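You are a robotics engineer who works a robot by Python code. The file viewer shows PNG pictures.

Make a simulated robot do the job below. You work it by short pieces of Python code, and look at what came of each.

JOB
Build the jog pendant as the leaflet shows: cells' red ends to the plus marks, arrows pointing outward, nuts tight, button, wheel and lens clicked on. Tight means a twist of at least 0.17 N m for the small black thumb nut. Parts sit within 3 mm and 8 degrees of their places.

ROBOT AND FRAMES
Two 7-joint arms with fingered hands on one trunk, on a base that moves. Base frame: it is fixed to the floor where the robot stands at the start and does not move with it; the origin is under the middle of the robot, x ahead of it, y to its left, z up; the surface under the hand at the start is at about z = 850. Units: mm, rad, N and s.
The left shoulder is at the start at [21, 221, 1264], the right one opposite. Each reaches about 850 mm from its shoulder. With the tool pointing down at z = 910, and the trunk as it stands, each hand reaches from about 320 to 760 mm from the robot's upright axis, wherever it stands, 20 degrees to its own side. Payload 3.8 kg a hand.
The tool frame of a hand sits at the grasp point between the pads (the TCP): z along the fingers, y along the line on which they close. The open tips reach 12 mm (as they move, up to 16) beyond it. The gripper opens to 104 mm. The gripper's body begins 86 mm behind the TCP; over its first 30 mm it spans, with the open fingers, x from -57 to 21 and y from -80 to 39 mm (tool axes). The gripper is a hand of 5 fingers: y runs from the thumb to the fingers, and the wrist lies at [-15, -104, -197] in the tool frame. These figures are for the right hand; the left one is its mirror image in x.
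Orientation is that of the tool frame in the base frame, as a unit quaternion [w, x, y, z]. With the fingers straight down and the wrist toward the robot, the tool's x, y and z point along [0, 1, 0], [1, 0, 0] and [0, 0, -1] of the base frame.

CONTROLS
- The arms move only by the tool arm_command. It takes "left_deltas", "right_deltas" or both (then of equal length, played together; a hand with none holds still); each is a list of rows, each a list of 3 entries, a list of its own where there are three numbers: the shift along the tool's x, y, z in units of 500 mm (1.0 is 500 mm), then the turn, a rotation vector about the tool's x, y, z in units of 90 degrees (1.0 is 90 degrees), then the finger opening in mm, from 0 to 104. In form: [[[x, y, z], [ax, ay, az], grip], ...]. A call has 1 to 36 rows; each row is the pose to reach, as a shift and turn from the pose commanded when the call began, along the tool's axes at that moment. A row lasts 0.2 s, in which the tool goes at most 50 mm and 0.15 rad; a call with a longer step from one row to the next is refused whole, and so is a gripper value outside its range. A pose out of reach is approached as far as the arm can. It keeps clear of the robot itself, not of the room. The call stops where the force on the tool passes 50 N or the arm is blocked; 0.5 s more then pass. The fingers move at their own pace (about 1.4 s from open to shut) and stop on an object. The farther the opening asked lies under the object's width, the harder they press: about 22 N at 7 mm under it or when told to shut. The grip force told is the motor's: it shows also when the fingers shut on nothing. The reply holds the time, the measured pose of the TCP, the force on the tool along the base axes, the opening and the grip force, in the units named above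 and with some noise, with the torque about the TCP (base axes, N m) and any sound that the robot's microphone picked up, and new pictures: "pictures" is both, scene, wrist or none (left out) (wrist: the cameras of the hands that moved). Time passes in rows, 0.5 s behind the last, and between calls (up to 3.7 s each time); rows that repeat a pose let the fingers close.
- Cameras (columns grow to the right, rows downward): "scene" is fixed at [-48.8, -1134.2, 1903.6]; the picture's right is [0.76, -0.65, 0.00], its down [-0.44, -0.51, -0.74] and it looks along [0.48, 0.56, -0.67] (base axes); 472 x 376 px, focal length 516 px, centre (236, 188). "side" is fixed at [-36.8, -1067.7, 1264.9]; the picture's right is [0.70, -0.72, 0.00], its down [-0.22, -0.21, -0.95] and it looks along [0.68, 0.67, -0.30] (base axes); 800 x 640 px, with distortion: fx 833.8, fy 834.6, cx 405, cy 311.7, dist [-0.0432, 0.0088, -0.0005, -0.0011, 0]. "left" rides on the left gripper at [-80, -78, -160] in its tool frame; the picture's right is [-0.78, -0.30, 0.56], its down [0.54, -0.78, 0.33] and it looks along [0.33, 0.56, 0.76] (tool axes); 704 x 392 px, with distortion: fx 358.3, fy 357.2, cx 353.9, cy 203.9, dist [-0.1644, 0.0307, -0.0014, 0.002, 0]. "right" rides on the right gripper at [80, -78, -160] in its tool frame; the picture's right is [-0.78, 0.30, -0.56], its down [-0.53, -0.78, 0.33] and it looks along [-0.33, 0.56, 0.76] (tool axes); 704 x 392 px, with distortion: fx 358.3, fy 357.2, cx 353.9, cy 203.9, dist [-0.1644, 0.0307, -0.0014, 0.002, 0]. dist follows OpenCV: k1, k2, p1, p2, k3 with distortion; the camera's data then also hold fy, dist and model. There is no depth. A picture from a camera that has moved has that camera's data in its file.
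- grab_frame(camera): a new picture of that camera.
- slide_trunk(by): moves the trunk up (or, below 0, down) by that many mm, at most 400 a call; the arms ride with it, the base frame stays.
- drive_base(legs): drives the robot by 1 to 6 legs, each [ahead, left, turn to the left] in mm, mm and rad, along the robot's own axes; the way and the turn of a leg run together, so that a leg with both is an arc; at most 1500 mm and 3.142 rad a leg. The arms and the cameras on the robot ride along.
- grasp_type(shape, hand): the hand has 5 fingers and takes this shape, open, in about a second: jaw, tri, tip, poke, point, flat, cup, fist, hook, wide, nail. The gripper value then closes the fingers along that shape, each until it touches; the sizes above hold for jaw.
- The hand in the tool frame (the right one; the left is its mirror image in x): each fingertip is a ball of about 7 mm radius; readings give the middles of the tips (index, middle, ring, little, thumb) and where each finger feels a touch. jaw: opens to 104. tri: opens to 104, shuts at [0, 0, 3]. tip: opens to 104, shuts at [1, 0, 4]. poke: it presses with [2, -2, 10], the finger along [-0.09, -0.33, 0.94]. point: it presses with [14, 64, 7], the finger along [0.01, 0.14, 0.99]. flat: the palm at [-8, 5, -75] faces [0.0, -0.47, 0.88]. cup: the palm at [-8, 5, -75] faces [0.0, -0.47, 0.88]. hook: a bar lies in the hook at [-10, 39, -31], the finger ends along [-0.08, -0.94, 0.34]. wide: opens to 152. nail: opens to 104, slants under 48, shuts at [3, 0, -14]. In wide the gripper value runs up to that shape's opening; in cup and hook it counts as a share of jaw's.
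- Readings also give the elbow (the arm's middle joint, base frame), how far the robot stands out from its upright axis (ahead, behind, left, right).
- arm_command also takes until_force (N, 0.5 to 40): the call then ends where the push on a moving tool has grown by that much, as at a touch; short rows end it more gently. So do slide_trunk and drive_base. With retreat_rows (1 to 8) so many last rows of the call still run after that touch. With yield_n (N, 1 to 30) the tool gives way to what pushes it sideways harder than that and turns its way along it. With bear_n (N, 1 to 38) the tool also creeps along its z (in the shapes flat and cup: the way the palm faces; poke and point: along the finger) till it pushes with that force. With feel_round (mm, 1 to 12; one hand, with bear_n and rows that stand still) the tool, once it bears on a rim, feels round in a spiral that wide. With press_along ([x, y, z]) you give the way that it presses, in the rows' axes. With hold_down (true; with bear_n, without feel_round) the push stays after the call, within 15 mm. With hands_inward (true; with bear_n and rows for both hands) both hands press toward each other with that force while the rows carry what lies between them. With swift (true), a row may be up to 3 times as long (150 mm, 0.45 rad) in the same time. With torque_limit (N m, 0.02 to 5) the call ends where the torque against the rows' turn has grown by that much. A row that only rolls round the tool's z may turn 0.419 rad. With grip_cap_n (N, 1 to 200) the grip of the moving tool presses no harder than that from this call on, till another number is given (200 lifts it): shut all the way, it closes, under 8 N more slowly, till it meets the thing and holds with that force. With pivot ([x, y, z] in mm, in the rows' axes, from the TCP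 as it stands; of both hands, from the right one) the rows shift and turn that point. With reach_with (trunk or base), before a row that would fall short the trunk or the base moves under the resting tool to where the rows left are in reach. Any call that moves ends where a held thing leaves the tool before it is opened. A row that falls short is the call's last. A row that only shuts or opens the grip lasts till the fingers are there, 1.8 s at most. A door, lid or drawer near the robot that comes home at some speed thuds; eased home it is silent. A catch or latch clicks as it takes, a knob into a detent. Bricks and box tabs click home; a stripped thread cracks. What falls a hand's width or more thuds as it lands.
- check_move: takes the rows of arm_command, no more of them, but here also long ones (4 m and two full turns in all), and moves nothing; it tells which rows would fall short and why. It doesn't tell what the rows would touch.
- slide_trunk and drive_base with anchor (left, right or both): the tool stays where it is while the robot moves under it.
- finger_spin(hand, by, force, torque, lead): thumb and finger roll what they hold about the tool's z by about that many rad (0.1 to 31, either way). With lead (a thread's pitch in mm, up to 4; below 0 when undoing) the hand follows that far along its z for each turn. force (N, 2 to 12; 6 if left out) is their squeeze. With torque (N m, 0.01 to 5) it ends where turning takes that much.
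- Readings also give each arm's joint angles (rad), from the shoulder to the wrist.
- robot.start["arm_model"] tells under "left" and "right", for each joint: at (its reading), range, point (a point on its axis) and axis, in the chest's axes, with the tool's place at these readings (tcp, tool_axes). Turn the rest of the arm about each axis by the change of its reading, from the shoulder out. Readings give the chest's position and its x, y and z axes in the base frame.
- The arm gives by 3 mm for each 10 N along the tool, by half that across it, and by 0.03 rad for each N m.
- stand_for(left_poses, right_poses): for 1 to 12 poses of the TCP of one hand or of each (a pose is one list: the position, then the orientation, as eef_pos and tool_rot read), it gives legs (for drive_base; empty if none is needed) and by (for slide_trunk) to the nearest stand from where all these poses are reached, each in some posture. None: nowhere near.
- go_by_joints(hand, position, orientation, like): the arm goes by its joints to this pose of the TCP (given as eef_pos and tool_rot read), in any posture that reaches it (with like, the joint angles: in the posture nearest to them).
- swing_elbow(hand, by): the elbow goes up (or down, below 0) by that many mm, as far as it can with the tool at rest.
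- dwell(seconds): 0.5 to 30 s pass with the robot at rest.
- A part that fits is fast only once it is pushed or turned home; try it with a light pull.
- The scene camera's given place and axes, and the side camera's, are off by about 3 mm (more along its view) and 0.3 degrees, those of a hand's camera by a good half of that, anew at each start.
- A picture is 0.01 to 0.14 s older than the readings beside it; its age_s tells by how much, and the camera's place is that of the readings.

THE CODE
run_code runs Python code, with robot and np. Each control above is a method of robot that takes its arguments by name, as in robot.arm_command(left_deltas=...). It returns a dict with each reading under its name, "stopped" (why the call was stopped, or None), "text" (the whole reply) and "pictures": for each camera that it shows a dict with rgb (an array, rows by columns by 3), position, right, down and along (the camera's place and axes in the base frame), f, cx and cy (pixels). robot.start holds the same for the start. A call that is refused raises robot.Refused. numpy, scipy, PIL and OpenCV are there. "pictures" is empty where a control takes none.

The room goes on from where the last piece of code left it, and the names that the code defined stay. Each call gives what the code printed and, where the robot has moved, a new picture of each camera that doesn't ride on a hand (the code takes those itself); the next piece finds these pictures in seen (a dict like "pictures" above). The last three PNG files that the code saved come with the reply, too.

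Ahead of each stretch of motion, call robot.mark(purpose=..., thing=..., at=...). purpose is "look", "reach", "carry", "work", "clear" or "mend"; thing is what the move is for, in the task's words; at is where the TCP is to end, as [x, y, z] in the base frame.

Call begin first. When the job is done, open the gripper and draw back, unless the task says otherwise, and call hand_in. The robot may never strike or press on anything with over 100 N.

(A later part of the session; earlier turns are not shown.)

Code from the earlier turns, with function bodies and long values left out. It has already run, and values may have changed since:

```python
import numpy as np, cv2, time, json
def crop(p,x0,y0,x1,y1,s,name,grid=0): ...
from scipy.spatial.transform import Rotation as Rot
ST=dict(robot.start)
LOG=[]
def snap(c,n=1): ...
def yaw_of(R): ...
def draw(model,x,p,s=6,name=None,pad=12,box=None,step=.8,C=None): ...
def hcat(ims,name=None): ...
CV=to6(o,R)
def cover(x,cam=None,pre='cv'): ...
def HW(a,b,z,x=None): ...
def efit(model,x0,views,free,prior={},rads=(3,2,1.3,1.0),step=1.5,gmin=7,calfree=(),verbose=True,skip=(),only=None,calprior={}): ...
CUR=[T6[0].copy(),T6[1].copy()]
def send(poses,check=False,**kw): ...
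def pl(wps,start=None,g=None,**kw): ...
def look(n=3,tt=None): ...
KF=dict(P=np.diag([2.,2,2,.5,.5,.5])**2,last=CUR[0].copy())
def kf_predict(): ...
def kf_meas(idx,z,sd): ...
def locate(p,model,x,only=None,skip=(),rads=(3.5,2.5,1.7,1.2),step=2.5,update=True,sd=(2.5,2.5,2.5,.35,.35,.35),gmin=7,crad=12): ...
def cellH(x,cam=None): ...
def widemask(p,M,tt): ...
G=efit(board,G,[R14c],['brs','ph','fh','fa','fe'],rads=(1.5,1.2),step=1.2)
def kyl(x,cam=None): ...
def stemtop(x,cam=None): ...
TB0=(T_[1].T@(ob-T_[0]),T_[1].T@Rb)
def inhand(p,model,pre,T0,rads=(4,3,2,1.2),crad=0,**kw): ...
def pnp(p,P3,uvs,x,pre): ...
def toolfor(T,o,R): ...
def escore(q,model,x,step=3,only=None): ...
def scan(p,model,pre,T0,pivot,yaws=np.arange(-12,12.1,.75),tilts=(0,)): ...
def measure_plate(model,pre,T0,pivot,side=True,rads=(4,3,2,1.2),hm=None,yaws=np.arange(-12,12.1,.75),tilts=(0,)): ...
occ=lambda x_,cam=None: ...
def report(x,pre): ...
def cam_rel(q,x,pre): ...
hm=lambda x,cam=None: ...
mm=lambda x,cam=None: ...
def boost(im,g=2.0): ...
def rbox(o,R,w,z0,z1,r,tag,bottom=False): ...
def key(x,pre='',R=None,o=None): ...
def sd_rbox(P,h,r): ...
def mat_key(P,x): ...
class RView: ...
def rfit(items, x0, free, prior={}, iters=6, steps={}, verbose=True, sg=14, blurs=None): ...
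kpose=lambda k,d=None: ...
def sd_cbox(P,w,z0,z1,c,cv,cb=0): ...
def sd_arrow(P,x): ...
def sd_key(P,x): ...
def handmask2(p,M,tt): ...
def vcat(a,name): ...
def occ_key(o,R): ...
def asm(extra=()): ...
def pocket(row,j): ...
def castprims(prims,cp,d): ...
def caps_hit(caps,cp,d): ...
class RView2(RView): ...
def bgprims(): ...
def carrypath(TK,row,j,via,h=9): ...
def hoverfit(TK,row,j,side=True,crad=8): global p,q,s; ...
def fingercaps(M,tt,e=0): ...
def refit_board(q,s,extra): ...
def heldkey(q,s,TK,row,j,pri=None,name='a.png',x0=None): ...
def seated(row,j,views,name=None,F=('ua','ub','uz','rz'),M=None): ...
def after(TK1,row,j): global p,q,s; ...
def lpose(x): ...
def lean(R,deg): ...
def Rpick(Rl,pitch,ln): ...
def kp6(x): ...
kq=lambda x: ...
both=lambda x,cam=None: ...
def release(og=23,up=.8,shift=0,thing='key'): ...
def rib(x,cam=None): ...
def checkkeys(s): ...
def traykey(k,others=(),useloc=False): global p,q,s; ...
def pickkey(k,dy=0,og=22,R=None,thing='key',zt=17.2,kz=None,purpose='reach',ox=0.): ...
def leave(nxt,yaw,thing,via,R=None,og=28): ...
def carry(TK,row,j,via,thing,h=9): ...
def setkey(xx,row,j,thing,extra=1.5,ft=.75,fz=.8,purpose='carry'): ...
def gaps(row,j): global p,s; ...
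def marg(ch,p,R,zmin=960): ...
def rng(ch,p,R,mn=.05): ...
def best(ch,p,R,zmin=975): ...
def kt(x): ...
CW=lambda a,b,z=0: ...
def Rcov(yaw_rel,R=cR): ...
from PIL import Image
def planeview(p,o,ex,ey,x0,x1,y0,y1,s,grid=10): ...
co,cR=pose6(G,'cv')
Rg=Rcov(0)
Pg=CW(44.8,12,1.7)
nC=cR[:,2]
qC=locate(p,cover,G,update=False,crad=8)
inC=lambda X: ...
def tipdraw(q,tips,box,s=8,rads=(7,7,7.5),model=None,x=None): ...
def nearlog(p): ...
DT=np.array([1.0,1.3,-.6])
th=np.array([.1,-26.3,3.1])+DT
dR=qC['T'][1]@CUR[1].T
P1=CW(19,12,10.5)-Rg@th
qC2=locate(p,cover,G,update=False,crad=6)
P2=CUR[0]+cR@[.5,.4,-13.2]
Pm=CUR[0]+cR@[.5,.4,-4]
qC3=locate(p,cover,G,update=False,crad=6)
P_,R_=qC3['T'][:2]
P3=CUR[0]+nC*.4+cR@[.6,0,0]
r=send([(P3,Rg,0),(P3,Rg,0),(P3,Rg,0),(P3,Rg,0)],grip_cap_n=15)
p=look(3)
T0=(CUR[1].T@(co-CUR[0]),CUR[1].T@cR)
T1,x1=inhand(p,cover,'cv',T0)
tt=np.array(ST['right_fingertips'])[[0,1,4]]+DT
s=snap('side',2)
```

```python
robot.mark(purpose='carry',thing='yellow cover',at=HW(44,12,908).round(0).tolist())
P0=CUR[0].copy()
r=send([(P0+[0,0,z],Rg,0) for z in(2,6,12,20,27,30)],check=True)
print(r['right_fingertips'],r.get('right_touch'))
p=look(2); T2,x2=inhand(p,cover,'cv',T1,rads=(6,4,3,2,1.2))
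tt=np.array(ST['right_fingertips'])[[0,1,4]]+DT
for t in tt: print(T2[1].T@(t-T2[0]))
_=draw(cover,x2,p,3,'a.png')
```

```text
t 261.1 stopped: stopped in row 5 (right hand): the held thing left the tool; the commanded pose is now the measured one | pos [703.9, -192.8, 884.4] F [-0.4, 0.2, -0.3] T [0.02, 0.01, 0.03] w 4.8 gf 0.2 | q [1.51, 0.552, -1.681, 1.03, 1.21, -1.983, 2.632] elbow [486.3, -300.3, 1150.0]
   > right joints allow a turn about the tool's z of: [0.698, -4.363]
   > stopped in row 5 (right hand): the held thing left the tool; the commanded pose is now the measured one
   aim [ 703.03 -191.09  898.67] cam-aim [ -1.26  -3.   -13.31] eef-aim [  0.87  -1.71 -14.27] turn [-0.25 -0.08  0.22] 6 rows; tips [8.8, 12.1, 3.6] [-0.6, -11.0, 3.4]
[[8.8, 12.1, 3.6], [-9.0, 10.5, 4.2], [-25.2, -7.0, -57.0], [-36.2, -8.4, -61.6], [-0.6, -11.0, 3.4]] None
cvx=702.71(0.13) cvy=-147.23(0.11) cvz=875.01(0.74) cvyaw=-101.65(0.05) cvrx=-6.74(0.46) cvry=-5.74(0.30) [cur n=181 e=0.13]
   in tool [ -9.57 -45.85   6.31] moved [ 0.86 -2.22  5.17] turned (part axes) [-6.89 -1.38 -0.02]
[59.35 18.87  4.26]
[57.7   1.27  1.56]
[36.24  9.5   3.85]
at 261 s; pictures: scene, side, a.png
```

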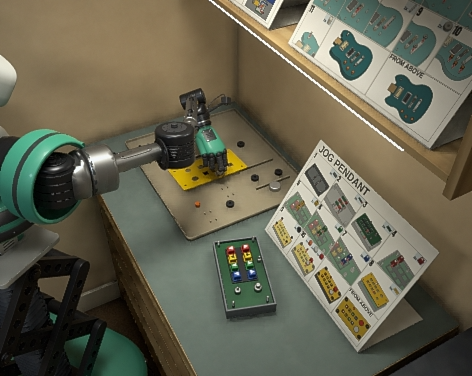

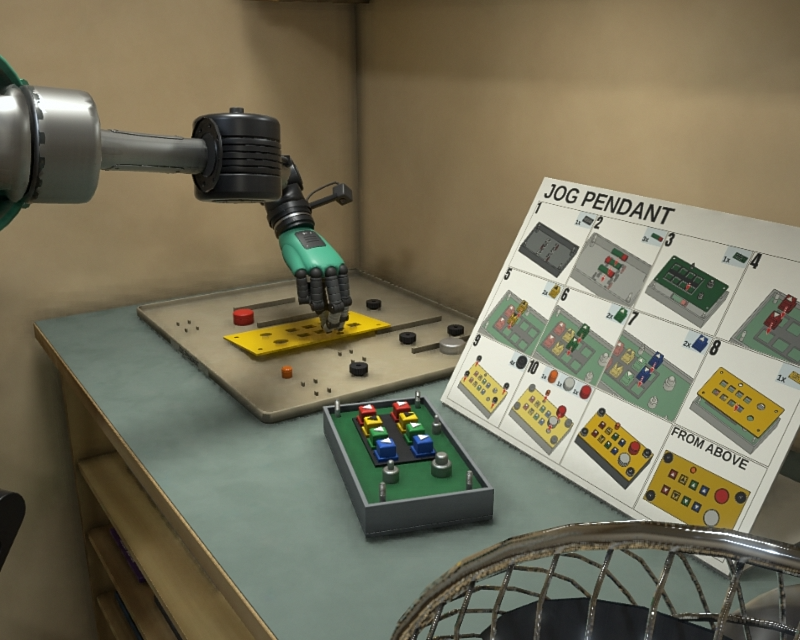

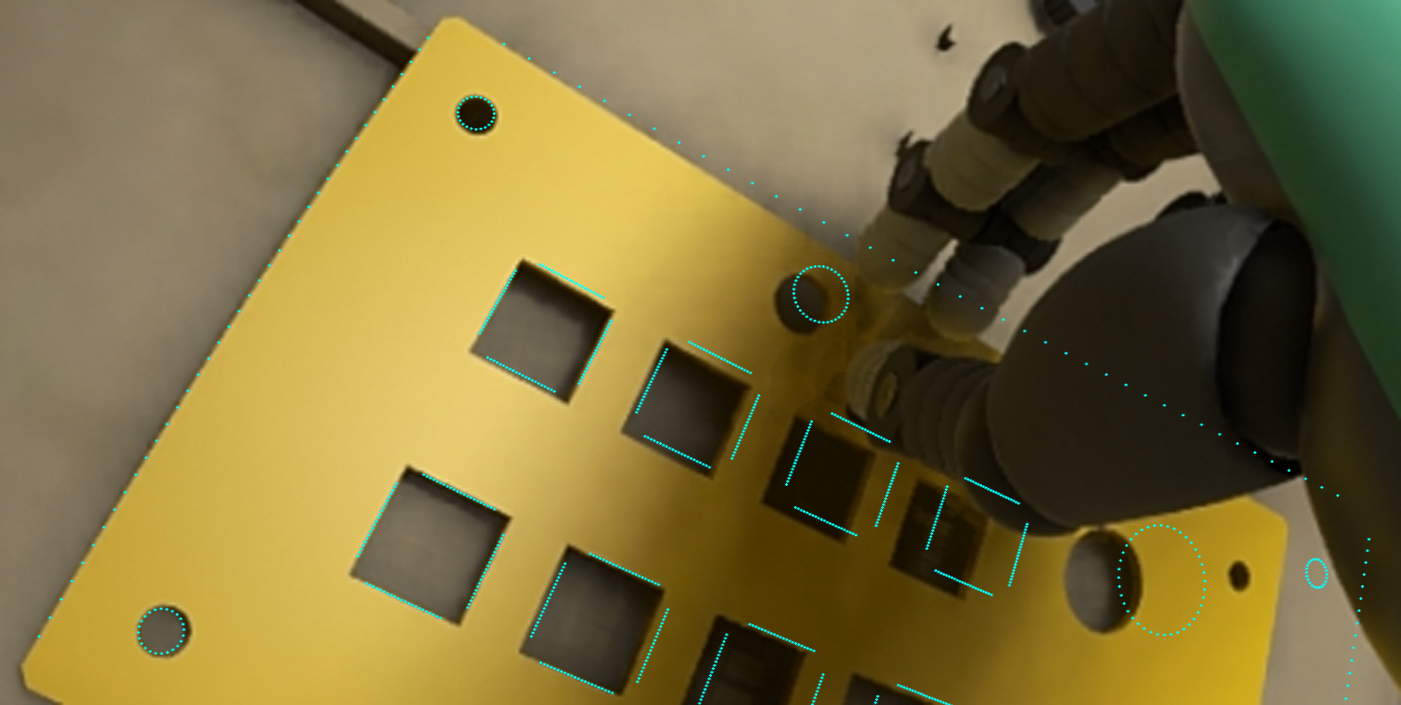

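```python
sb=s; s2=snap('side',6)
xa=efit(cover,G,[sb],['cvx','cvy','cvyaw'],rads=(2,1.5,1),step=2)
xb=efit(cover,G,[s2],['cvx','cvy','cvyaw'],rads=(2,1.5,1),step=2)
xb6=efit(cover,G,[s2],['cv'+k for k in CV],rads=(2,1.5,1),step=2,prior={'cvz':1,'cvrx':1,'cvry':1})
p=look(4); qC4=locate(p,cover,xb,update=False,crad=10)
a=crop(sb,215,290,405,370,7,'t.jpg'); b=crop(s2,215,290,405,370,7,'t.jpg'); _=vcat([a,b],'a.png')
for L in LOG:
    if L.get('right_touch') and L['right_grip_force']>3:
        t=L['right_fingertips']; c=L['right_touch']
        print(L['time_s'],L['right_shape'],'w',L['right_grip_width'],'gf',L['right_grip_force'],'Fz',L['right_force'][2],'T',L['right_ft_torque'],[None if c[i] is None else (np.array(c[i])-t[i]).round(1).tolist() for i in(0,1,4)])
```

```text
cvx=701.49(0.19) cvy=-145.84(0.21) cvyaw=-101.37(0.18) [side n=505 e=0.19]
cvx=701.50(0.17) cvy=-145.65(0.19) cvyaw=-101.38(0.17) [side n=528 e=0.14]
cvx=700.82(1.48) cvy=-146.56(1.86) cvz=864.49(0.81) cvyaw=-101.36(0.28) cvrx=0.15(0.10) cvry=-4.50(0.10) [side n=529 e=0.13]
 [v54 n=275 e=0.32]
   cal v54 [-0.32  1.58 -1.62 -0.11 -0.01 -0.28] sd [0.55 0.49 0.23 0.14 0.17 0.09]
   true-aim [0.18 2.58 0.33] turn [0.22 0.15 0.14]
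16.1 tip w 6.7 gf 9.5 Fz 2.3 T [-0.02, -0.01, -0.04] [[-0.2, -4.0, 2.7], None, [-0.4, 5.2, 0.9]]
18.9 tip w 6.3 gf 10.1 Fz -0.2 T [0.0, 0.02, 0.0] [[0.6, -4.7, 1.0], None, [-0.9, 4.4, 0.6]]
20.7 tip w 6.3 gf 10.2 Fz 1.5 T [0.0, -0.01, 0.01] [[0.0, -4.0, 1.8], None, [-0.2, 4.3, 2.5]]
28.5 tip w 8.7 gf 10.0 Fz 0.0 T [0.0, 0.02, -0.01] [[0.1, -3.8, 1.5], None, [-0.3, 5.8, 1.7]]
31.4 tip w 7.2 gf 10.4 Fz 0.1 T [-0.01, 0.0, 0.0] [[0.0, -3.7, 1.3], None, [0.4, 6.1, 2.1]]
33.2 tip w 7.3 gf 10.3 Fz 0.2 T [-0.01, 0.03, 0.01] [[0.2, -4.2, 1.5], None, [-1.2, 4.8, 1.8]]
42.9 tip w 6.5 gf 10.3 Fz 1.7 T [0.0, -0.03, 0.01] [[0.4, -3.1, 2.2], None, [-0.4, 4.8, 0.7]]
48.4 tip w 5.8 gf 10.0 Fz -1.4 T [0.0, 0.01, 0.01] [[-0.5, -4.3, 2.2], None, [-0.7, 4.9, 2.0]]
50.4 tip w 5.8 gf 9.7 Fz -1.6 T [-0.02, 0.02, -0.05] [[-1.4, -4.4, 1.7], None, [-1.1, 4.6, 2.1]]
65.9 wide w 98.6 gf 9.2 Fz 6.7 T [-0.13, 0.02, 0.01] [[0.3, -5.5, 1.0], [0.4, -5.2, -0.5], [0.2, 4.0, 3.9]]
77.5 tri w 10.9 gf 17.9 Fz -0.7 T [0.01, -0.05, 0.04] [[-5.5, -2.7, -0.4], [0.8, -4.4, -0.5], [-0.1, 4.5, -0.1]]
79.4 tri w 10.9 gf 19.6 Fz -2.5 T [-0.01, 0.05, 0.06] [[-3.7, -0.8, -0.2], [1.1, -3.5, 0.0], [-1.0, 5.8, 1.5]]
81.5 tri w 11.3 gf 20.3 Fz -1.3 T [0.0, 0.08, -0.02] [[-3.9, -1.0, -0.2], [0.6, -3.4, -0.4], [-0.9, 3.6, 0.8]]
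83.2 tri w 11.1 gf 19.8 Fz -1.3 T [0.02, 0.08, 0.01] [[-3.6, -2.0, 1.2], [1.2, -3.7, -0.7], [-1.3, 4.0, 1.1]]
85.4 tri w 11.0 gf 20.1 Fz -2.0 T [0.01, 0.08, 0.02] [[-3.8, -1.1, -0.1], [0.6, -3.8, 0.1], [-1.1, 3.3, 0.3]]
89.2 tri w 11.9 gf 20.6 Fz -2.5 T [-0.12, 0.03, 0.01] [[-5.8, -1.1, -0.1], [1.7, -3.3, 0.4], [-1.6, 4.1, 2.2]]
90.7 tri w 11.9 gf 20.1 Fz -1.8 T [-0.11, 0.0, 0.0] [[-4.1, -1.2, -0.6], [1.2, -3.0, 0.8], [-1.5, 3.3, 1.1]]
92.1 tri w 10.5 gf 19.8 Fz -0.5 T [-0.1, 0.05, -0.02] [[-4.9, -2.6, 0.5], [-0.2, -4.1, -0.1], [-0.2, 4.7, 1.3]]
94.8 tri w 10.8 gf 20.1 Fz -2.1 T [-0.11, 0.04, -0.02] [[-4.9, -1.8, 1.7], [0.4, -4.2, 0.5], [-2.0, 4.1, 1.6]]
96.8 tri w 10.1 gf 20.0 Fz -0.9 T [0.12, -0.05, 0.08] [[-5.1, -1.8, 3.6], [1.9, -2.7, 3.0], [-1.5, 5.4, 1.7]]
106.5 tip w 14.2 gf 11.8 Fz 0.2 T [-0.01, 0.01, 0.0] [[-0.1, -0.8, 0.8], None, [0.4, 2.2, -1.3]]
110.6 tip w 10.1 gf 11.7 Fz 0.5 T [0.02, 0.05, 0.02] [[-0.5, -0.9, -0.5], None, [-0.7, 2.8, 0.8]]
112.2 tip w 10.1 gf 11.9 Fz 1.7 T [0.03, 0.0, 0.01] [[0.5, -0.8, 0.7], None, [-0.7, 1.7, 0.7]]
119.0 tip w 12.1 gf 11.9 Fz 0.3 T [0.02, 0.0, 0.01] [[0.4, -3.6, 0.8], None, [-0.1, 4.9, 1.3]]
124.7 tip w 12.1 gf 11.9 Fz -0.1 T [-0.05, -0.02, 0.01] [[1.7, -4.4, 1.1], None, [0.0, 3.6, 1.1]]
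126.5 tip w 12.7 gf 11.8 Fz 0.6 T [0.0, 0.0, -0.02] [[1.5, -3.6, 0.7], None, [0.5, 4.6, -1.2]]
138.1 tip w 12.0 gf 11.7 Fz -0.3 T [-0.02, 0.04, -0.01] [[-0.7, -4.0, 0.5], None, [1.5, 5.7, 0.1]]
141.0 tip w 11.7 gf 11.9 Fz -0.5 T [0.03, -0.03, -0.01] [[0.6, -1.9, -0.2], None, [0.6, 5.3, 0.7]]
142.7 tip w 11.8 gf 11.8 Fz 0.3 T [0.0, 0.03, -0.02] [[0.8, -0.9, 1.3], None, [1.2, 5.3, 0.7]]
151.7 tip w 13.0 gf 12.3 Fz 0.5 T [-0.01, -0.04, -0.02] [[0.1, -4.6, 0.0], None, [-0.7, 3.0, -0.1]]
155.5 tip w 12.2 gf 11.3 Fz 0.1 T [0.02, 0.03, 0.03] [[0.5, -3.7, 0.1], None, [-0.2, 4.7, -1.4]]
157.0 tip w 12.2 gf 12.2 Fz 3.4 T [0.02, 0.0, 0.01] [[-0.1, -4.2, -0.2], None, [-0.9, 5.6, -1.0]]
166.1 tip w 12.3 gf 12.0 Fz -0.3 T [0.01, 0.02, -0.01] [[-0.1, -3.9, 0.9], None, [-0.6, 4.4, 0.3]]
170.9 tip w 12.5 gf 11.8 Fz 0.7 T [0.0, -0.01, -0.01] [[-0.9, -3.8, 0.4], None, [-0.6, 4.9, 0.2]]
172.3 tip w 12.5 gf 11.9 Fz 1.6 T [-0.06, 0.0, -0.01] [[-1.2, -3.5, 0.0], None, [-0.4, 4.9, 0.5]]
180.9 tip w 10.1 gf 12.0 Fz 0.7 T [-0.02, 0.0, 0.01] [[-0.3, -4.8, 0.4], None, [0.4, 4.5, 0.0]]
185.0 tip w 10.1 gf 12.2 Fz 0.3 T [-0.01, -0.02, 0.03] [[0.1, -4.7, 0.5], None, [1.6, 5.5, 0.6]]
186.5 tip w 10.0 gf 12.6 Fz 3.0 T [-0.03, -0.01, 0.0] [[0.2, -4.3, 0.7], None, [0.1, 5.2, -0.1]]
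194.0 tip w 14.3 gf 12.0 Fz -1.1 T [-0.04, 0.01, -0.01] [[-0.2, -4.3, -1.1], None, [1.0, 5.9, -0.8]]
196.9 tip w 14.5 gf 11.3 Fz 0.6 T [0.04, 0.0, 0.01] [[0.2, -4.4, -1.0], None, [1.7, 4.9, -0.1]]
198.8 tip w 14.3 gf 11.7 Fz 0.5 T [0.03, -0.03, 0.01] [[-0.4, -4.2, -0.7], None, [-0.1, 6.0, -0.1]]
206.8 tip w 10.8 gf 12.4 Fz 0.5 T [0.03, 0.01, -0.01] [[0.1, -4.2, -0.1], None, [0.6, 4.8, 0.5]]
210.3 tip w 11.2 gf 11.5 Fz 0.0 T [-0.04, -0.03, -0.02] [[0.0, -4.2, 1.0], None, [0.2, 4.9, 0.1]]
212.4 tip w 11.0 gf 11.5 Fz 1.3 T [0.04, 0.0, 0.01] [[0.2, -3.3, -0.5], None, [-0.1, 4.7, 0.4]]
219.5 tip w 11.4 gf 12.0 Fz 0.4 T [0.0, -0.04, -0.01] [[0.2, -4.3, -0.1], None, [1.7, 6.8, 0.4]]
222.2 tip w 10.6 gf 12.5 Fz 0.3 T [-0.01, 0.0, 0.04] [[-0.9, -4.1, -0.2], None, [-0.6, 4.2, -1.4]]
224.1 tip w 10.4 gf 12.0 Fz 1.2 T [0.02, 0.02, 0.03] [[-0.4, -4.2, 0.5], None, [-0.7, 4.1, -1.7]]
233.2 tip w 11.7 gf 12.3 Fz 6.4 T [-0.07, -0.1, -0.03] [[0.4, -1.1, 4.9], None, [0.8, 5.4, 0.5]]
238.0 tip w 12.7 gf 12.2 Fz 0.0 T [0.01, -0.02, 0.03] [[-0.3, -4.1, -0.1], None, [-0.5, 5.1, 0.7]]
241.5 tip w 13.3 gf 12.1 Fz -0.2 T [0.0, -0.05, 0.0] [[-0.4, -4.3, 0.0], None, [-0.1, 4.3, 0.7]]
243.7 tip w 13.4 gf 11.8 Fz 2.1 T [0.01, 0.02, -0.02] [[-0.2, -4.3, 0.0], None, [-0.3, 4.6, 1.5]]
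259.6 tri w 26.3 gf 14.7 Fz -0.1 T [0.04, 0.0, -0.01] [[-0.3, -3.8, 0.4], [0.0, -5.2, -0.8], [-0.3, 5.5, 0.1]]
at 261 s; pictures: a.png
```

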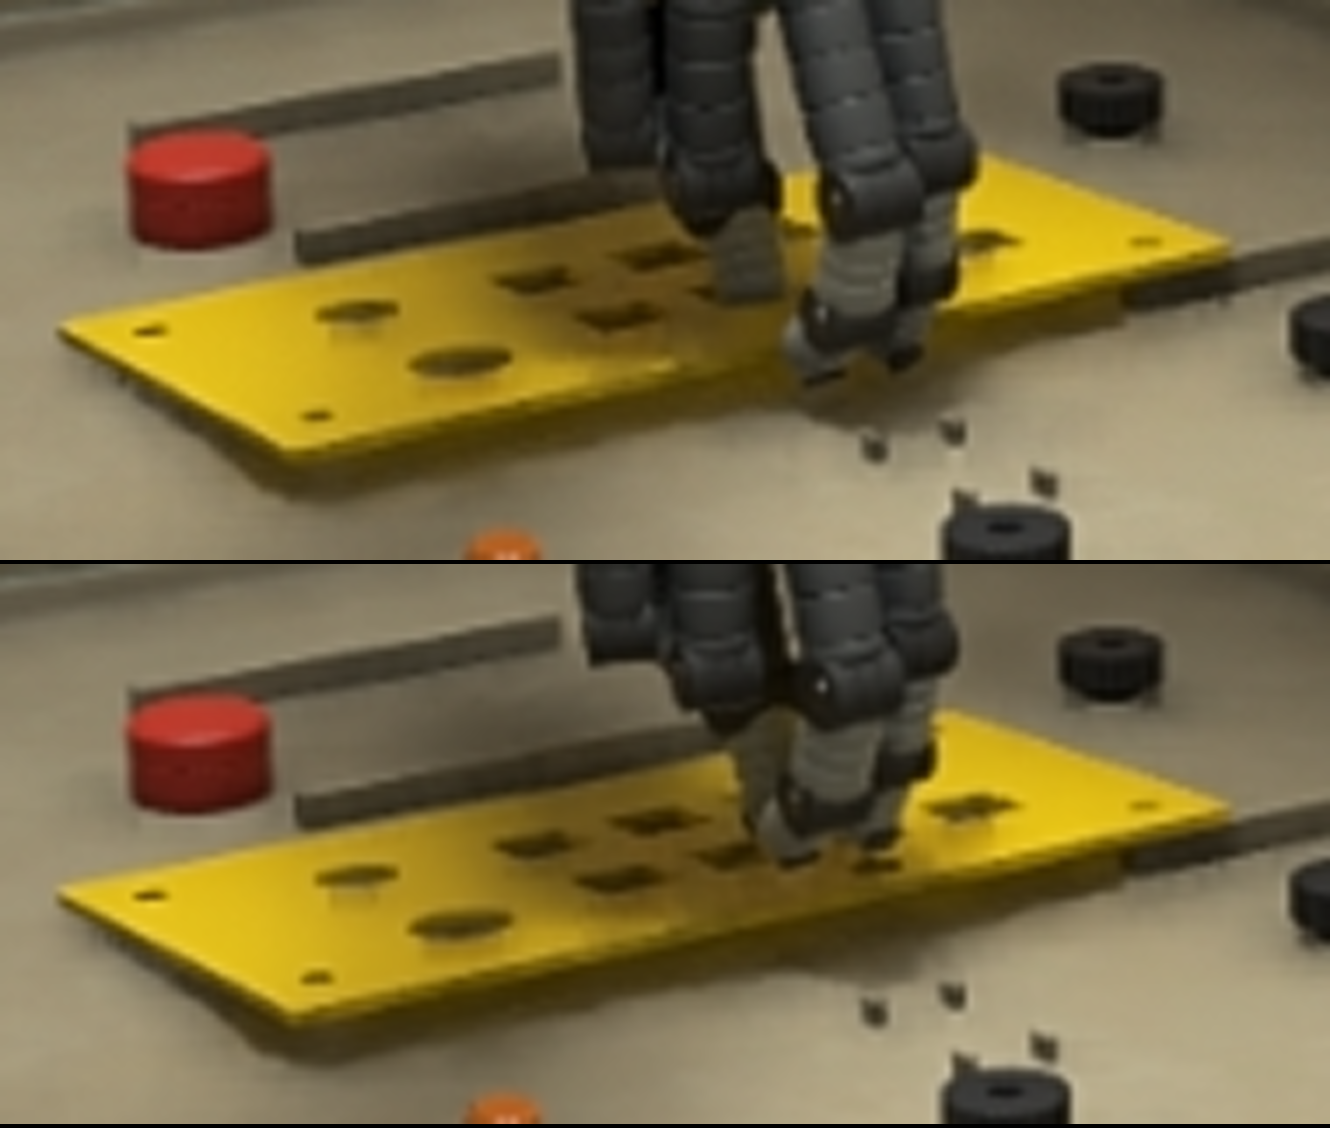

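```python
ims=[]
for nm in ['R13','R14','R15','R16','R17','R18','R19','R20','R21']:
    p_=globals()[nm]; print(nm,p_['cur'][0],round(yaw_of(p_['cur'][1])),p_.get('time_s'))
    ims.append(cv2.resize(p_['rgb'],(528,294),interpolation=cv2.INTER_AREA))
_=vcat([hcat(ims[0:3]),hcat(ims[3:6]),hcat(ims[6:9])],'a.png')
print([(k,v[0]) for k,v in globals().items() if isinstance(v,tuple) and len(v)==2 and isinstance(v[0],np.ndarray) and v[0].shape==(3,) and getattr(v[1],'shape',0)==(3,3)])
```

```text
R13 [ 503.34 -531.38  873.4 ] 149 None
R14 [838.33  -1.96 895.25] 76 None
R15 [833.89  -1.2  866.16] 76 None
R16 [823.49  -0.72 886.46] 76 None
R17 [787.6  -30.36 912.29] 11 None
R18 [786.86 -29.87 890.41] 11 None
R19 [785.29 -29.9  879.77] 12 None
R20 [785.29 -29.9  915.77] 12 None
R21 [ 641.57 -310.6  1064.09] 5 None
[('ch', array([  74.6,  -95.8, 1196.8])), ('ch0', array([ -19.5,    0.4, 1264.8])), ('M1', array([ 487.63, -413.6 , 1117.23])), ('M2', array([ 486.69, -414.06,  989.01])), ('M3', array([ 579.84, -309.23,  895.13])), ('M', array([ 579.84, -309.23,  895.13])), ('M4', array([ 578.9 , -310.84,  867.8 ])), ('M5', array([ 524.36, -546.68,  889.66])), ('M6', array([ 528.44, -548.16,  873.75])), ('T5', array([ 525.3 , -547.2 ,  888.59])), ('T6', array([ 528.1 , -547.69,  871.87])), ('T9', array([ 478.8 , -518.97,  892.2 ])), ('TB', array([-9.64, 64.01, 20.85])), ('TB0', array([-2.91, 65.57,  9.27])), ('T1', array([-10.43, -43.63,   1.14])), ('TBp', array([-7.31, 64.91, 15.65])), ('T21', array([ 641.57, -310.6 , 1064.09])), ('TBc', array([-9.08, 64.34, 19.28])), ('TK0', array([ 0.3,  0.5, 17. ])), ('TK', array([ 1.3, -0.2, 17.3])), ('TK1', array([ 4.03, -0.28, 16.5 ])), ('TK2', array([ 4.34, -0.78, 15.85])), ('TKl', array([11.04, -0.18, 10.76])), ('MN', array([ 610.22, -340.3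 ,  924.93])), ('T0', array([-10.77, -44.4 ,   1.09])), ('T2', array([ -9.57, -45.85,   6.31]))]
at 261 s; pictures: a.png
```

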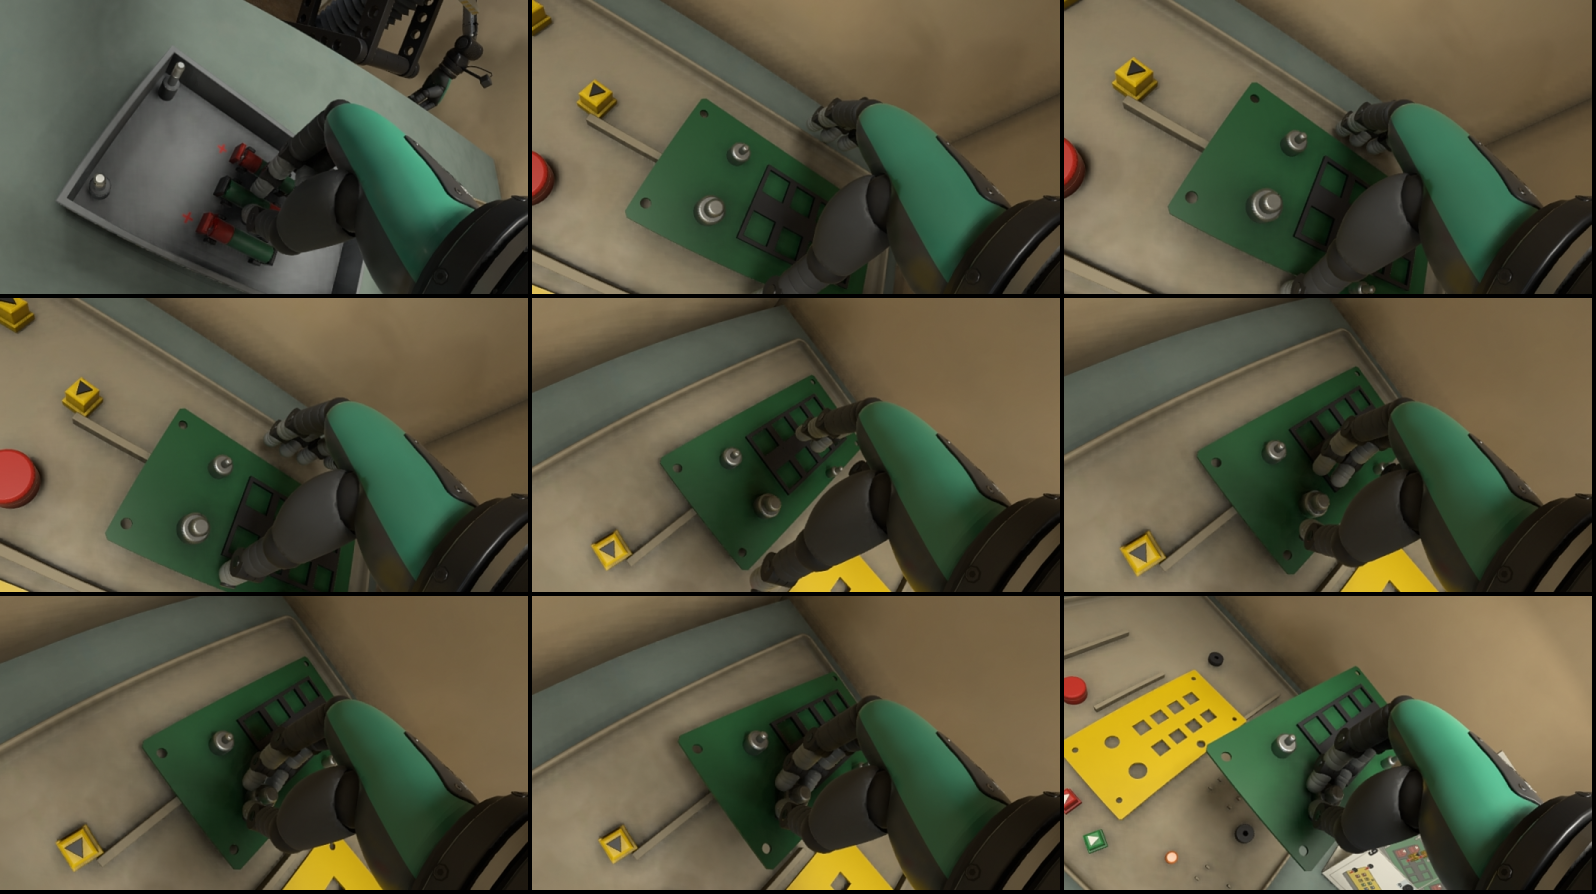

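```python
for nm in['TB0','TBp','TBc','TB']:
    o_,R_=globals()[nm]; st=o_+R_@[26,-57,7]
    print(nm,'stem in tool',st,'turn',np.degrees(Rot.from_matrix(R_@TB0[1].T).as_rotvec()))
    for t in[(4,6.8,3.5),(-8.8,12,3.5),(-1,-7,2.5)]: print('     contact in board',R_.T@(np.array(t)-o_)-[26,-57,0])
for L in LOG[-4:]: print(L['time_s'],L.get('right_joint angles'),[ (k,L[k]) for k in L if k not in('text',) and not k.startswith('left') and not k.startswith('right_joint')])
print(robot.start.keys()); print(robot.start['text'][:3000])
```

```text
TB0 stem in tool [-2.47  2.76  4.01] turn [0. 0. 0.]
     contact in board [-7.57  0.95  7.4 ]
     contact in board [ 1.84 11.06  7.24]
     contact in board [ 2.76 -9.42  8.78]
TBp stem in tool [-3.07  3.13  3.86] turn [ 6.02 -0.72  3.39]
     contact in board [-7.94 -0.16  7.73]
     contact in board [ 0.87 10.48  7.98]
     contact in board [ 3.03 -9.96  7.6 ]
TBc stem in tool [-4.46  3.26  4.41] turn [ 9.1  -6.05  2.86]
     contact in board [-8.9  -0.91  9.24]
     contact in board [-0.03  9.67  8.61]
     contact in board [  1.92 -10.79   7.88]
TB stem in tool [-4.7   3.39  4.25] turn [10.83 -8.32  2.67]
     contact in board [-8.96 -1.13  9.52]
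     contact in board [-0.1   9.43  8.56]
     contact in board [  1.74 -11.02   7.53]
256.9 [1.511, 0.541, -1.696, 1.014, 1.22, -1.97, 2.632] [('stopped', None), ('time_s', 256.9), ('right_eef_pos', [703.8, -190.2, 880.4]), ('right_tool_rot', [0.041, 0.994, -0.102, -0.001]), ('right_force', [0.2, 0.1, 0.3]), ('right_ft_torque', [-0.01, -0.03, 0.03]), ('right_grip_width', 38.0), ('right_grip_force', 0.0), ('right_shape', 'tri'), ('right_fingertips', [[9.1, 25.7, 4.1], [-9.2, 25.9, 3.9], [-25.1, -7.4, -55.1], [-36.3, -7.9, -61.6], [-0.5, -25.5, 2.9]]), ('right_elbow', [486.4, -297.5, 1146.9]), ("right joints allow a turn about the tool's z of", [0.698, -4.363]), ('trunk travel left (down, up)', [-268.0, 189.0]), ('robot x, y, heading', [78.7, -92.9, 0.403]), ('stands out', [655.0, 370.0, 351.0, 414.0]), ('chest position', [74.6, -96.1, 1197.0]), ('chest axes', [[0.9165, 0.3888, -0.0941], [-0.3906, 0.9206, 0.0], [0.0866, 0.0367, 0.9956]])]
258.1 [1.489, 0.532, -1.696, 0.995, 1.211, -1.948, 2.632] [('stopped', None), ('time_s', 258.1), ('right_eef_pos', [703.3, -191.9, 868.3]), ('right_tool_rot', [0.039, 0.994, -0.101, -0.001]), ('right_force', [-0.4, -0.2, 4.0]), ('right_ft_torque', [0.07, -0.02, 0.01]), ('right_grip_width', 38.5), ('right_grip_force', 0.0), ('right_shape', 'tri'), ('right_fingertips', [[9.1, 25.7, 4.1], [-9.2, 25.9, 3.9], [-25.1, -7.4, -55.1], [-36.3, -7.9, -61.6], [-0.5, -25.5, 2.9]]), ('right_touch', [None, None, None, None, [3.4, -30.1, 11.2]]), ('right_elbow', [487.0, -292.7, 1144.8]), ("right joints allow a turn about the tool's z of", [0.698, -4.363]), ('trunk travel left (down, up)', [-268.0, 189.0]), ('robot x, y, heading', [78.7, -92.9, 0.403]), ('stands out', [654.0, 370.0, 351.0, 412.0]), ('chest position', [74.2, -96.1, 1197.1]), ('chest axes',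 [[0.9165, 0.3888, -0.0937], [-0.3906, 0.9206, -0.0001], [0.0862, 0.0367, 0.9956]])]
259.6 [1.489, 0.534, -1.696, 0.997, 1.211, -1.95, 2.632] [('stopped', None), ('time_s', 259.6), ('right_eef_pos', [703.1, -192.0, 868.5]), ('right_tool_rot', [0.041, 0.994, -0.103, -0.001]), ('right_force', [-1.0, 0.4, -0.1]), ('right_mean force', [0.15, 0.77, 0.23]), ('right_ft_torque', [0.04, 0.0, -0.01]), ('right_grip_width', 26.3), ('right_grip_force', 14.7), ('right_shape', 'tri'), ('right_fingertips', [[9.4, 19.7, 3.5], [-8.3, 21.3, 5.1], [-25.5, -6.7, -62.2], [-36.2, -7.9, -67.3], [0.3, -21.0, 3.4]]), ('right_touch', [[9.1, 15.9, 3.9], [-8.3, 16.1, 4.3], None, None, [0.0, -15.5, 3.5]]), ('right_elbow', [485.9, -297.8, 1145.2]), ("right joints allow a turn about the tool's z of", [0.698, -4.363]), ('trunk travel left (down, up)', [-268.0, 189.0]), ('robot x, y, heading', [78.7, -92.9, 0.403]), ('stands out', [654.0, 370.0, 351.0, 412.0]), ('chest position', [74.5, -96.1, 1197.0]), ('chest axes', [[0.9165, 0.3888, -0.094], [-0.3905, 0.9206, 0.0], [0.0865, 0.0367, 0.9956]])]
261.1 [1.51, 0.552, -1.681, 1.03, 1.21, -1.983, 2.632] [('stopped', 'stopped in row 5 (right hand): the held thing left the tool; the commanded pose is now the measured one'), ('time_s', 261.1), ('right_eef_pos', [703.9, -192.8, 884.4]), ('right_tool_rot', [0.041, 0.994, -0.102, -0.001]), ('right_force', [-0.4, 0.2, -0.3]), ('right_ft_torque', [0.02, 0.01, 0.03]), ('right_grip_width', 4.8), ('right_grip_force', 0.2), ('right_shape', 'tri'), ('right_fingertips', [[8.8, 12.1, 3.6], [-9.0, 10.5, 4.2], [-25.2, -7.0, -57.0], [-36.2, -8.4, -61.6], [-0.6, -11.0, 3.4]]), ('right_elbow', [486.3, -300.3, 1150.0]), ("right joints allow a turn about the tool's z of", [0.698, -4.363]), ('trunk travel left (down, up)', [-269.0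, 188.0]), ('robot x, y, heading', [78.7, -92.9, 0.403]), ('stands out', [654.0, 370.0, 351.0, 417.0]), ('chest position', [74.7, -96.1, 1197.0]), ('chest axes', [[0.9165, 0.3889, -0.0941], [-0.3906, 0.9206, 0.0], [0.0867, 0.0368, 0.9956]]), ('stopped in row 5 (right hand)', 'the held thing left the tool; the commanded pose is now the measured one')]
dict_keys(['stopped', 'text', 'time_s', 'left_eef_pos', 'left_tool_rot', 'left_force', 'left_ft_torque', 'left_grip_width', 'left_grip_force', 'left_shape', 'left_fingertips', 'left_joint angles', 'left_elbow', 'right_eef_pos', 'right_tool_rot', 'right_force', 'right_ft_torque', 'right_grip_width', 'right_grip_force', 'right_shape', 'right_fingertips', 'right_joint angles', 'right_elbow', 'trunk travel left (down, up)', 'robot x, y, heading', 'stands out', 'chest position', 'chest axes', 'pictures', 'arm_model'])
time_s: 0.0
left_eef_pos: [528.4, 37.4, 1160.3]
left_tool_rot: [0.0, 0.706, 0.708, 0.0]
left_force: [0.2, 0.5, 0.4]
left_ft_torque: [-0.02, -0.03, -0.01]
left_grip_width: 103.5
left_grip_force: 0.1
left_shape: jaw
left_fingertips: [[-6.0, 58.6, 2.8], [11.5, 58.7, 4.0], [28.2, 60.0, 0.1], [43.0, 57.4, -19.4], [-0.5, -58.8, 1.8]]
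left_joint angles: [0.969, 0.003, -0.496, 1.742, 0.148, -1.988, 0.539]
left_elbow: [273.4, 211.5, 1110.5]
right_eef_pos: [379.9, -353.1, 1116.8]
right_tool_rot: [0.0, 0.707, 0.707, 0.001]
right_force: [0.0, 0.0, 0.3]
right_ft_torque: [0.01, 0.0, -0.03]
right_grip_width: 103.4
right_grip_force: 0.0
right_shape: jaw
right_fingertips: [[5.5, 57.6, 3.5], [-11.6, 58.8, 4.2], [-27.4, 59.0, -0.8], [-43.4, 56.9, -19.1], [-0.7, -58.7, 2.6]]
right_joint angles: [0.585, 2.082, -0.546, 2.344, 1.532, -0.763, 0.67]
right_elbow: [-23.5, -482.9, 1389.4]
trunk travel left (down, up): [-336.0, 120.0]
robot x, y, heading: [-4.0, 1.2, 0.007]
stands out: [603.0, 316.0, 300.0, 560.0]
chest position: [-19.5, 0.4, 1264.8]
chest axes: [[0.9992, 0.0, -0.0398], [0.0, 1.0, 0.0001], [0.0398, -0.0001, 0.9992]]
at 261 s; pictures: none, as the robot has not moved
```

```python
Gc=dict(G); Gc.update({k:xb[k] for k in('cvx','cvy')}); Gc['cvyaw']=G['cvyaw']+.1
qC4=locate(look(3),cover,G,update=False,crad=10)
CUR[0]=qC4['T'][0].copy(); KF['last']=CUR[0].copy(); print(CUR[0],np.degrees(Rot.from_matrix(CUR[1]@Rg.T).as_rotvec()))
print('tcp in cover',inC(CUR[0]))
robot.mark(purpose='mend',thing='yellow cover',at=Pg.round(0).tolist())
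th=np.array([.1,-25.8,3.0])+DT
P1=CW(19,11.5,11)-Rg@th
r=send([(CUR[0],Rg,20),((CUR[0]+P1)/2,Rg,38),(P1,Rg,38)],check=True)
print(r['right_fingertips'])
p=look(4); qC2=locate(p,cover,G,update=False,crad=6)
P_,R_=qC2['T'][:2]; tt=np.array(ST['right_fingertips'])[[0,1,4]]+DT
for t in tt: print(inC(P_+R_@t))
Image.fromarray(tipdraw(qC2,tt,[270,190,420,360],6,model=cover,x=G,rads=(7,7,8))).save('a.png')
```

```text
[v55 n=275 e=0.35]
   cal v55 [-0.23  1.01 -1.32 -0.32  0.09  0.02] sd [0.55 0.49 0.23 0.14 0.16 0.09]
   true-aim [-0.15  2.57  0.31] turn [ 0.22  0.1  -0.24]
[ 702.68 -190.88  885.19] [0. 0. 0.]
tcp in cover [45.54 10.44 17.57]
t 262.5 stopped: None | pos [703.2, -190.6, 882.1] F [0.3, -0.5, 0.6] T [-0.06, -0.01, 0.03] w 34.5 gf 0.0 | q [1.503, 0.543, -1.681, 1.018, 1.208, -1.976, 2.63] elbow [486.6, -296.8, 1148.0]
   > right joints allow a turn about the tool's z of: [0.698, -4.363]
   aim [ 703.   -189.2   880.87] cam-aim [-0.21 -3.3   0.69] eef-aim [ 0.2  -1.4   1.23] turn [-0.2  -0.05  0.24] 3 rows; tips [9.0, 26.1, 4.7] [0.1, -26.2, 3.1]
[[9.0, 26.1, 4.7], [-9.2, 25.3, 4.1], [-24.5, -6.4, -55.4], [-36.2, -8.4, -61.6], [0.1, -26.2, 3.1]]
 [v56 n=248 e=0.35]
   cal v56 [ 0.3  -1.02  0.05 -0.25  0.09  0.21] sd [0.58 0.49 0.21 0.13 0.17 0.1 ]
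   true-aim [-0.28 -0.14  0.43] turn [ 0.07 -0.01 -0.34]
[71.18 19.99  9.67]
[70.27  1.8  10.28]
[18.83 11.4  11.34]
at 263 s; pictures: scene, side, a.png
```

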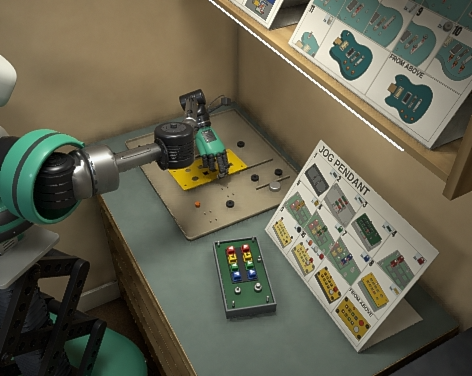

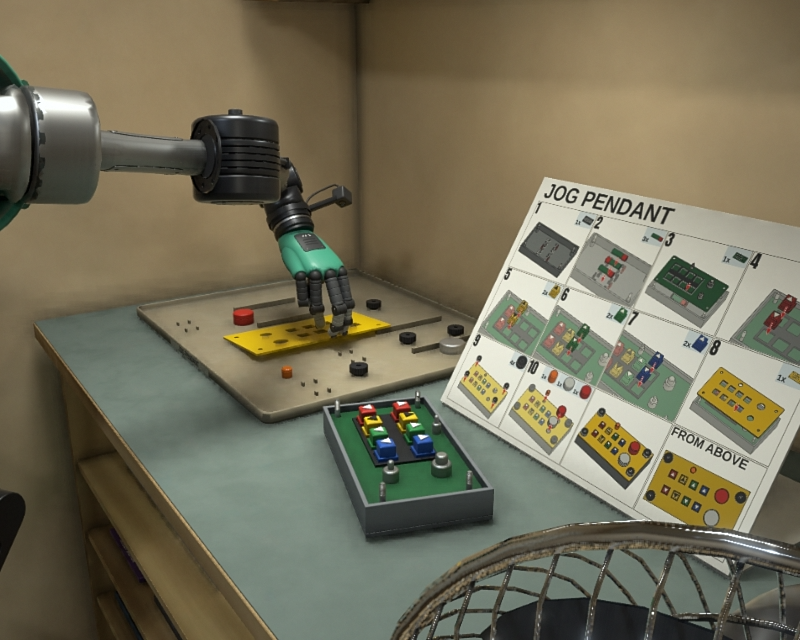

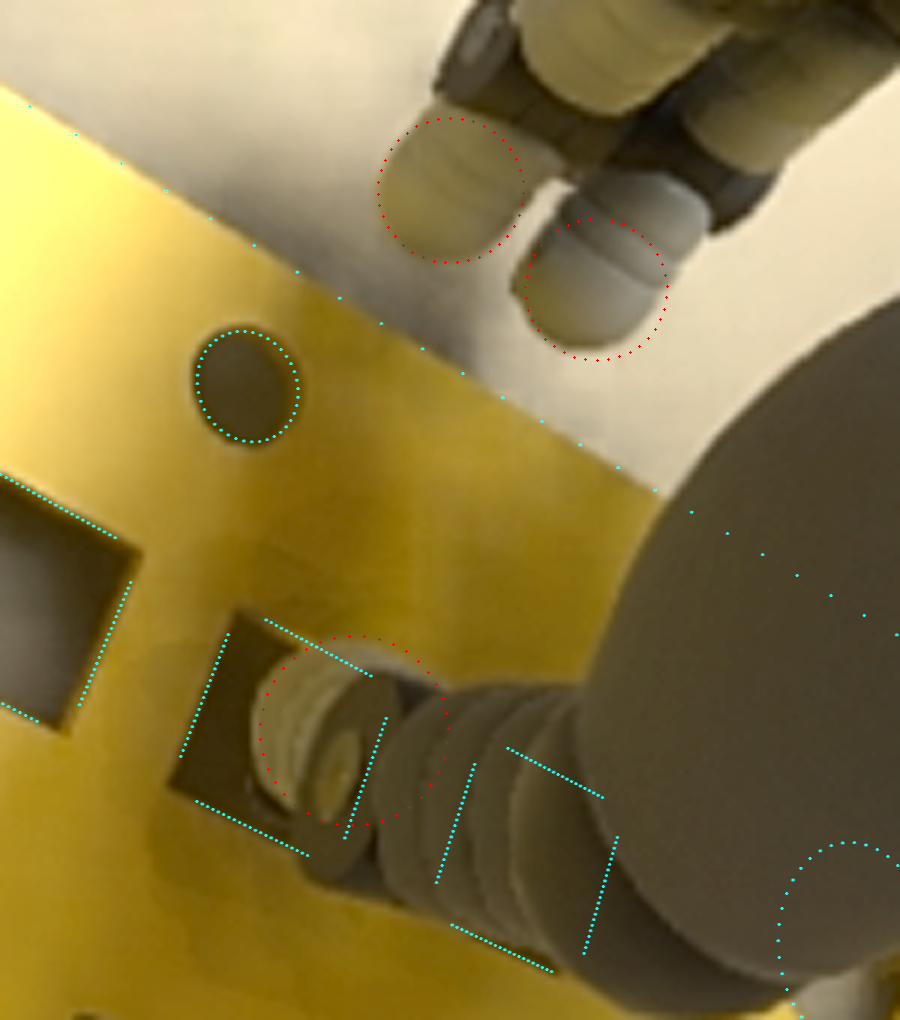

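```python
CUR[0]=qC2['T'][0].copy(); KF['last']=CUR[0].copy()
P2=CUR[0]+cR@[.3,-.3,-13.2]; Pm=CUR[0]+cR@[.3,-.3,-4]
r=send([(Pm,Rg,38),((Pm*.45+P2*.55),Rg,38),(P2+nC*1.2,Rg,38),(P2,Rg,38)])
print(r['right_fingertips'],r.get('right_touch'))
p=look(3); qC3=locate(p,cover,G,update=False,crad=6)
P_,R_=qC3['T'][:2]; tt=np.array(ST['right_fingertips'])[[0,1,4]]+DT
for t in tt: print(inC(P_+R_@t))
ok=inC(P_+R_@tt[2])[2]<-.9 and r['right_force'][2]<9
if ok:
    P3=CUR[0]+cR@[.4,0,0]
    r=send([(P3,Rg,0)]*6,grip_cap_n=25)
    print(r['right_fingertips'],r.get('right_touch'))
    pA=look(4); T0=(CUR[1].T@(co-CUR[0]),CUR[1].T@cR); print(T0[0])
    T1,x1=inhand(pA,cover,'cv',T0)
    tt=np.array(ST['right_fingertips'])[[0,1,4]]+DT
    for t in tt: print(T1[1].T@(t-T1[0]))
    Image.fromarray(tipdraw(pA,tt,[270,190,420,360],6,model=cover,x=x1,rads=(7,7,8))).save('a.png')
    sA=snap('side',4); _=crop(sA,215,280,405,370,7,'b.png')
```

```text
t 263.8 stopped: None | pos [704.0, -191.8, 869.6] F [0.0, -0.4, 2.6] T [0.11, -0.03, 0.03] w 36.1 gf 0.1 | q [1.48, 0.536, -1.681, 0.998, 1.197, -1.953, 2.63] elbow [487.7, -296.3, 1143.5]
   > right_touch: [-, -, -, -, [2.5, -29.8, 9.4]]
   > right joints allow a turn about the tool's z of: [0.698, -4.363]
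   aim [ 702.2  -190.58  868.16] cam-aim [ 1.62 -2.03  2.03] eef-aim [ 1.8  -1.22  1.44] turn [-0.09 -0.18  0.13] 4 rows; tips [9.0, 26.1, 4.7] [0.1, -26.2, 3.1]
[[9.0, 26.1, 4.7], [-9.2, 25.3, 4.1], [-24.5, -6.4, -55.4], [-36.2, -8.4, -61.6], [0.1, -26.2, 3.1]] [None, None, None, None, [2.5, -29.8, 9.4]]
 [v57 n=238 e=0.33]
   cal v57 [ 0.57 -1.29 -0.53 -0.28 -0.06  0.3 ] sd [0.41 0.4  0.17 0.12 0.13 0.08]
   true-aim [0.31 0.05 0.75] turn [ 0.12 -0.19 -0.35]
[71.42 19.98 -2.78]
[70.51  1.79 -2.22]
[19.07 11.41 -1.06]
t 265.8 stopped: None | pos [703.4, -193.7, 868.4] F [0.4, 0.4, 2.8] T [0.08, -0.09, 0.03] w 23.8 gf 21.8 | q [1.48, 0.538, -1.679, 1.004, 1.199, -1.953, 2.632] elbow [484.6, -298.4, 1141.8]
   > right_mean force: [0.35, 0.77, 2.39]
   > right_touch: [[9.0, 14.4, 4.0], [-9.0, 15.2, 4.6], -, -, [0.4, -18.1, 3.9]]
   > right joints allow a turn about the tool's z of: [0.698, -4.363]
   aim [ 702.12 -190.97  868.19] cam-aim [ 1.12 -2.04  1.54] eef-aim [ 1.28 -2.73  0.21] turn [-0.09 -0.16  0.12] 6 rows; tips [9.5, 19.0, 4.7] [0.0, -21.6, 3.2]
[[9.5, 19.0, 4.7], [-9.5, 19.2, 4.2], [-25.4, -6.1, -65.0], [-37.0, -6.6, -69.5], [0.0, -21.6, 3.2]] [[9.0, 14.4, 4.0], [-9.0, 15.2, 4.6], None, None, [0.4, -18.1, 3.9]]
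[ -9.86 -44.42   0.61]
cvx=701.43(0.04) cvy=-145.49(0.07) cvz=864.10(0.22) cvyaw=-101.71(0.05) cvrx=-0.77(0.21) cvry=-5.14(0.18) [cur n=272 e=0.31]
   in tool [ -9.95 -44.57   0.61] moved [-0.1  -0.15 -0.  ] turned (part axes) [-0.94 -0.7   0.05]
[64.84 20.46 -3.95]
[65.03  1.45 -3.77]
[24.26 10.97 -2.11]
at 266 s; pictures: scene, side, a.png, b.png
```

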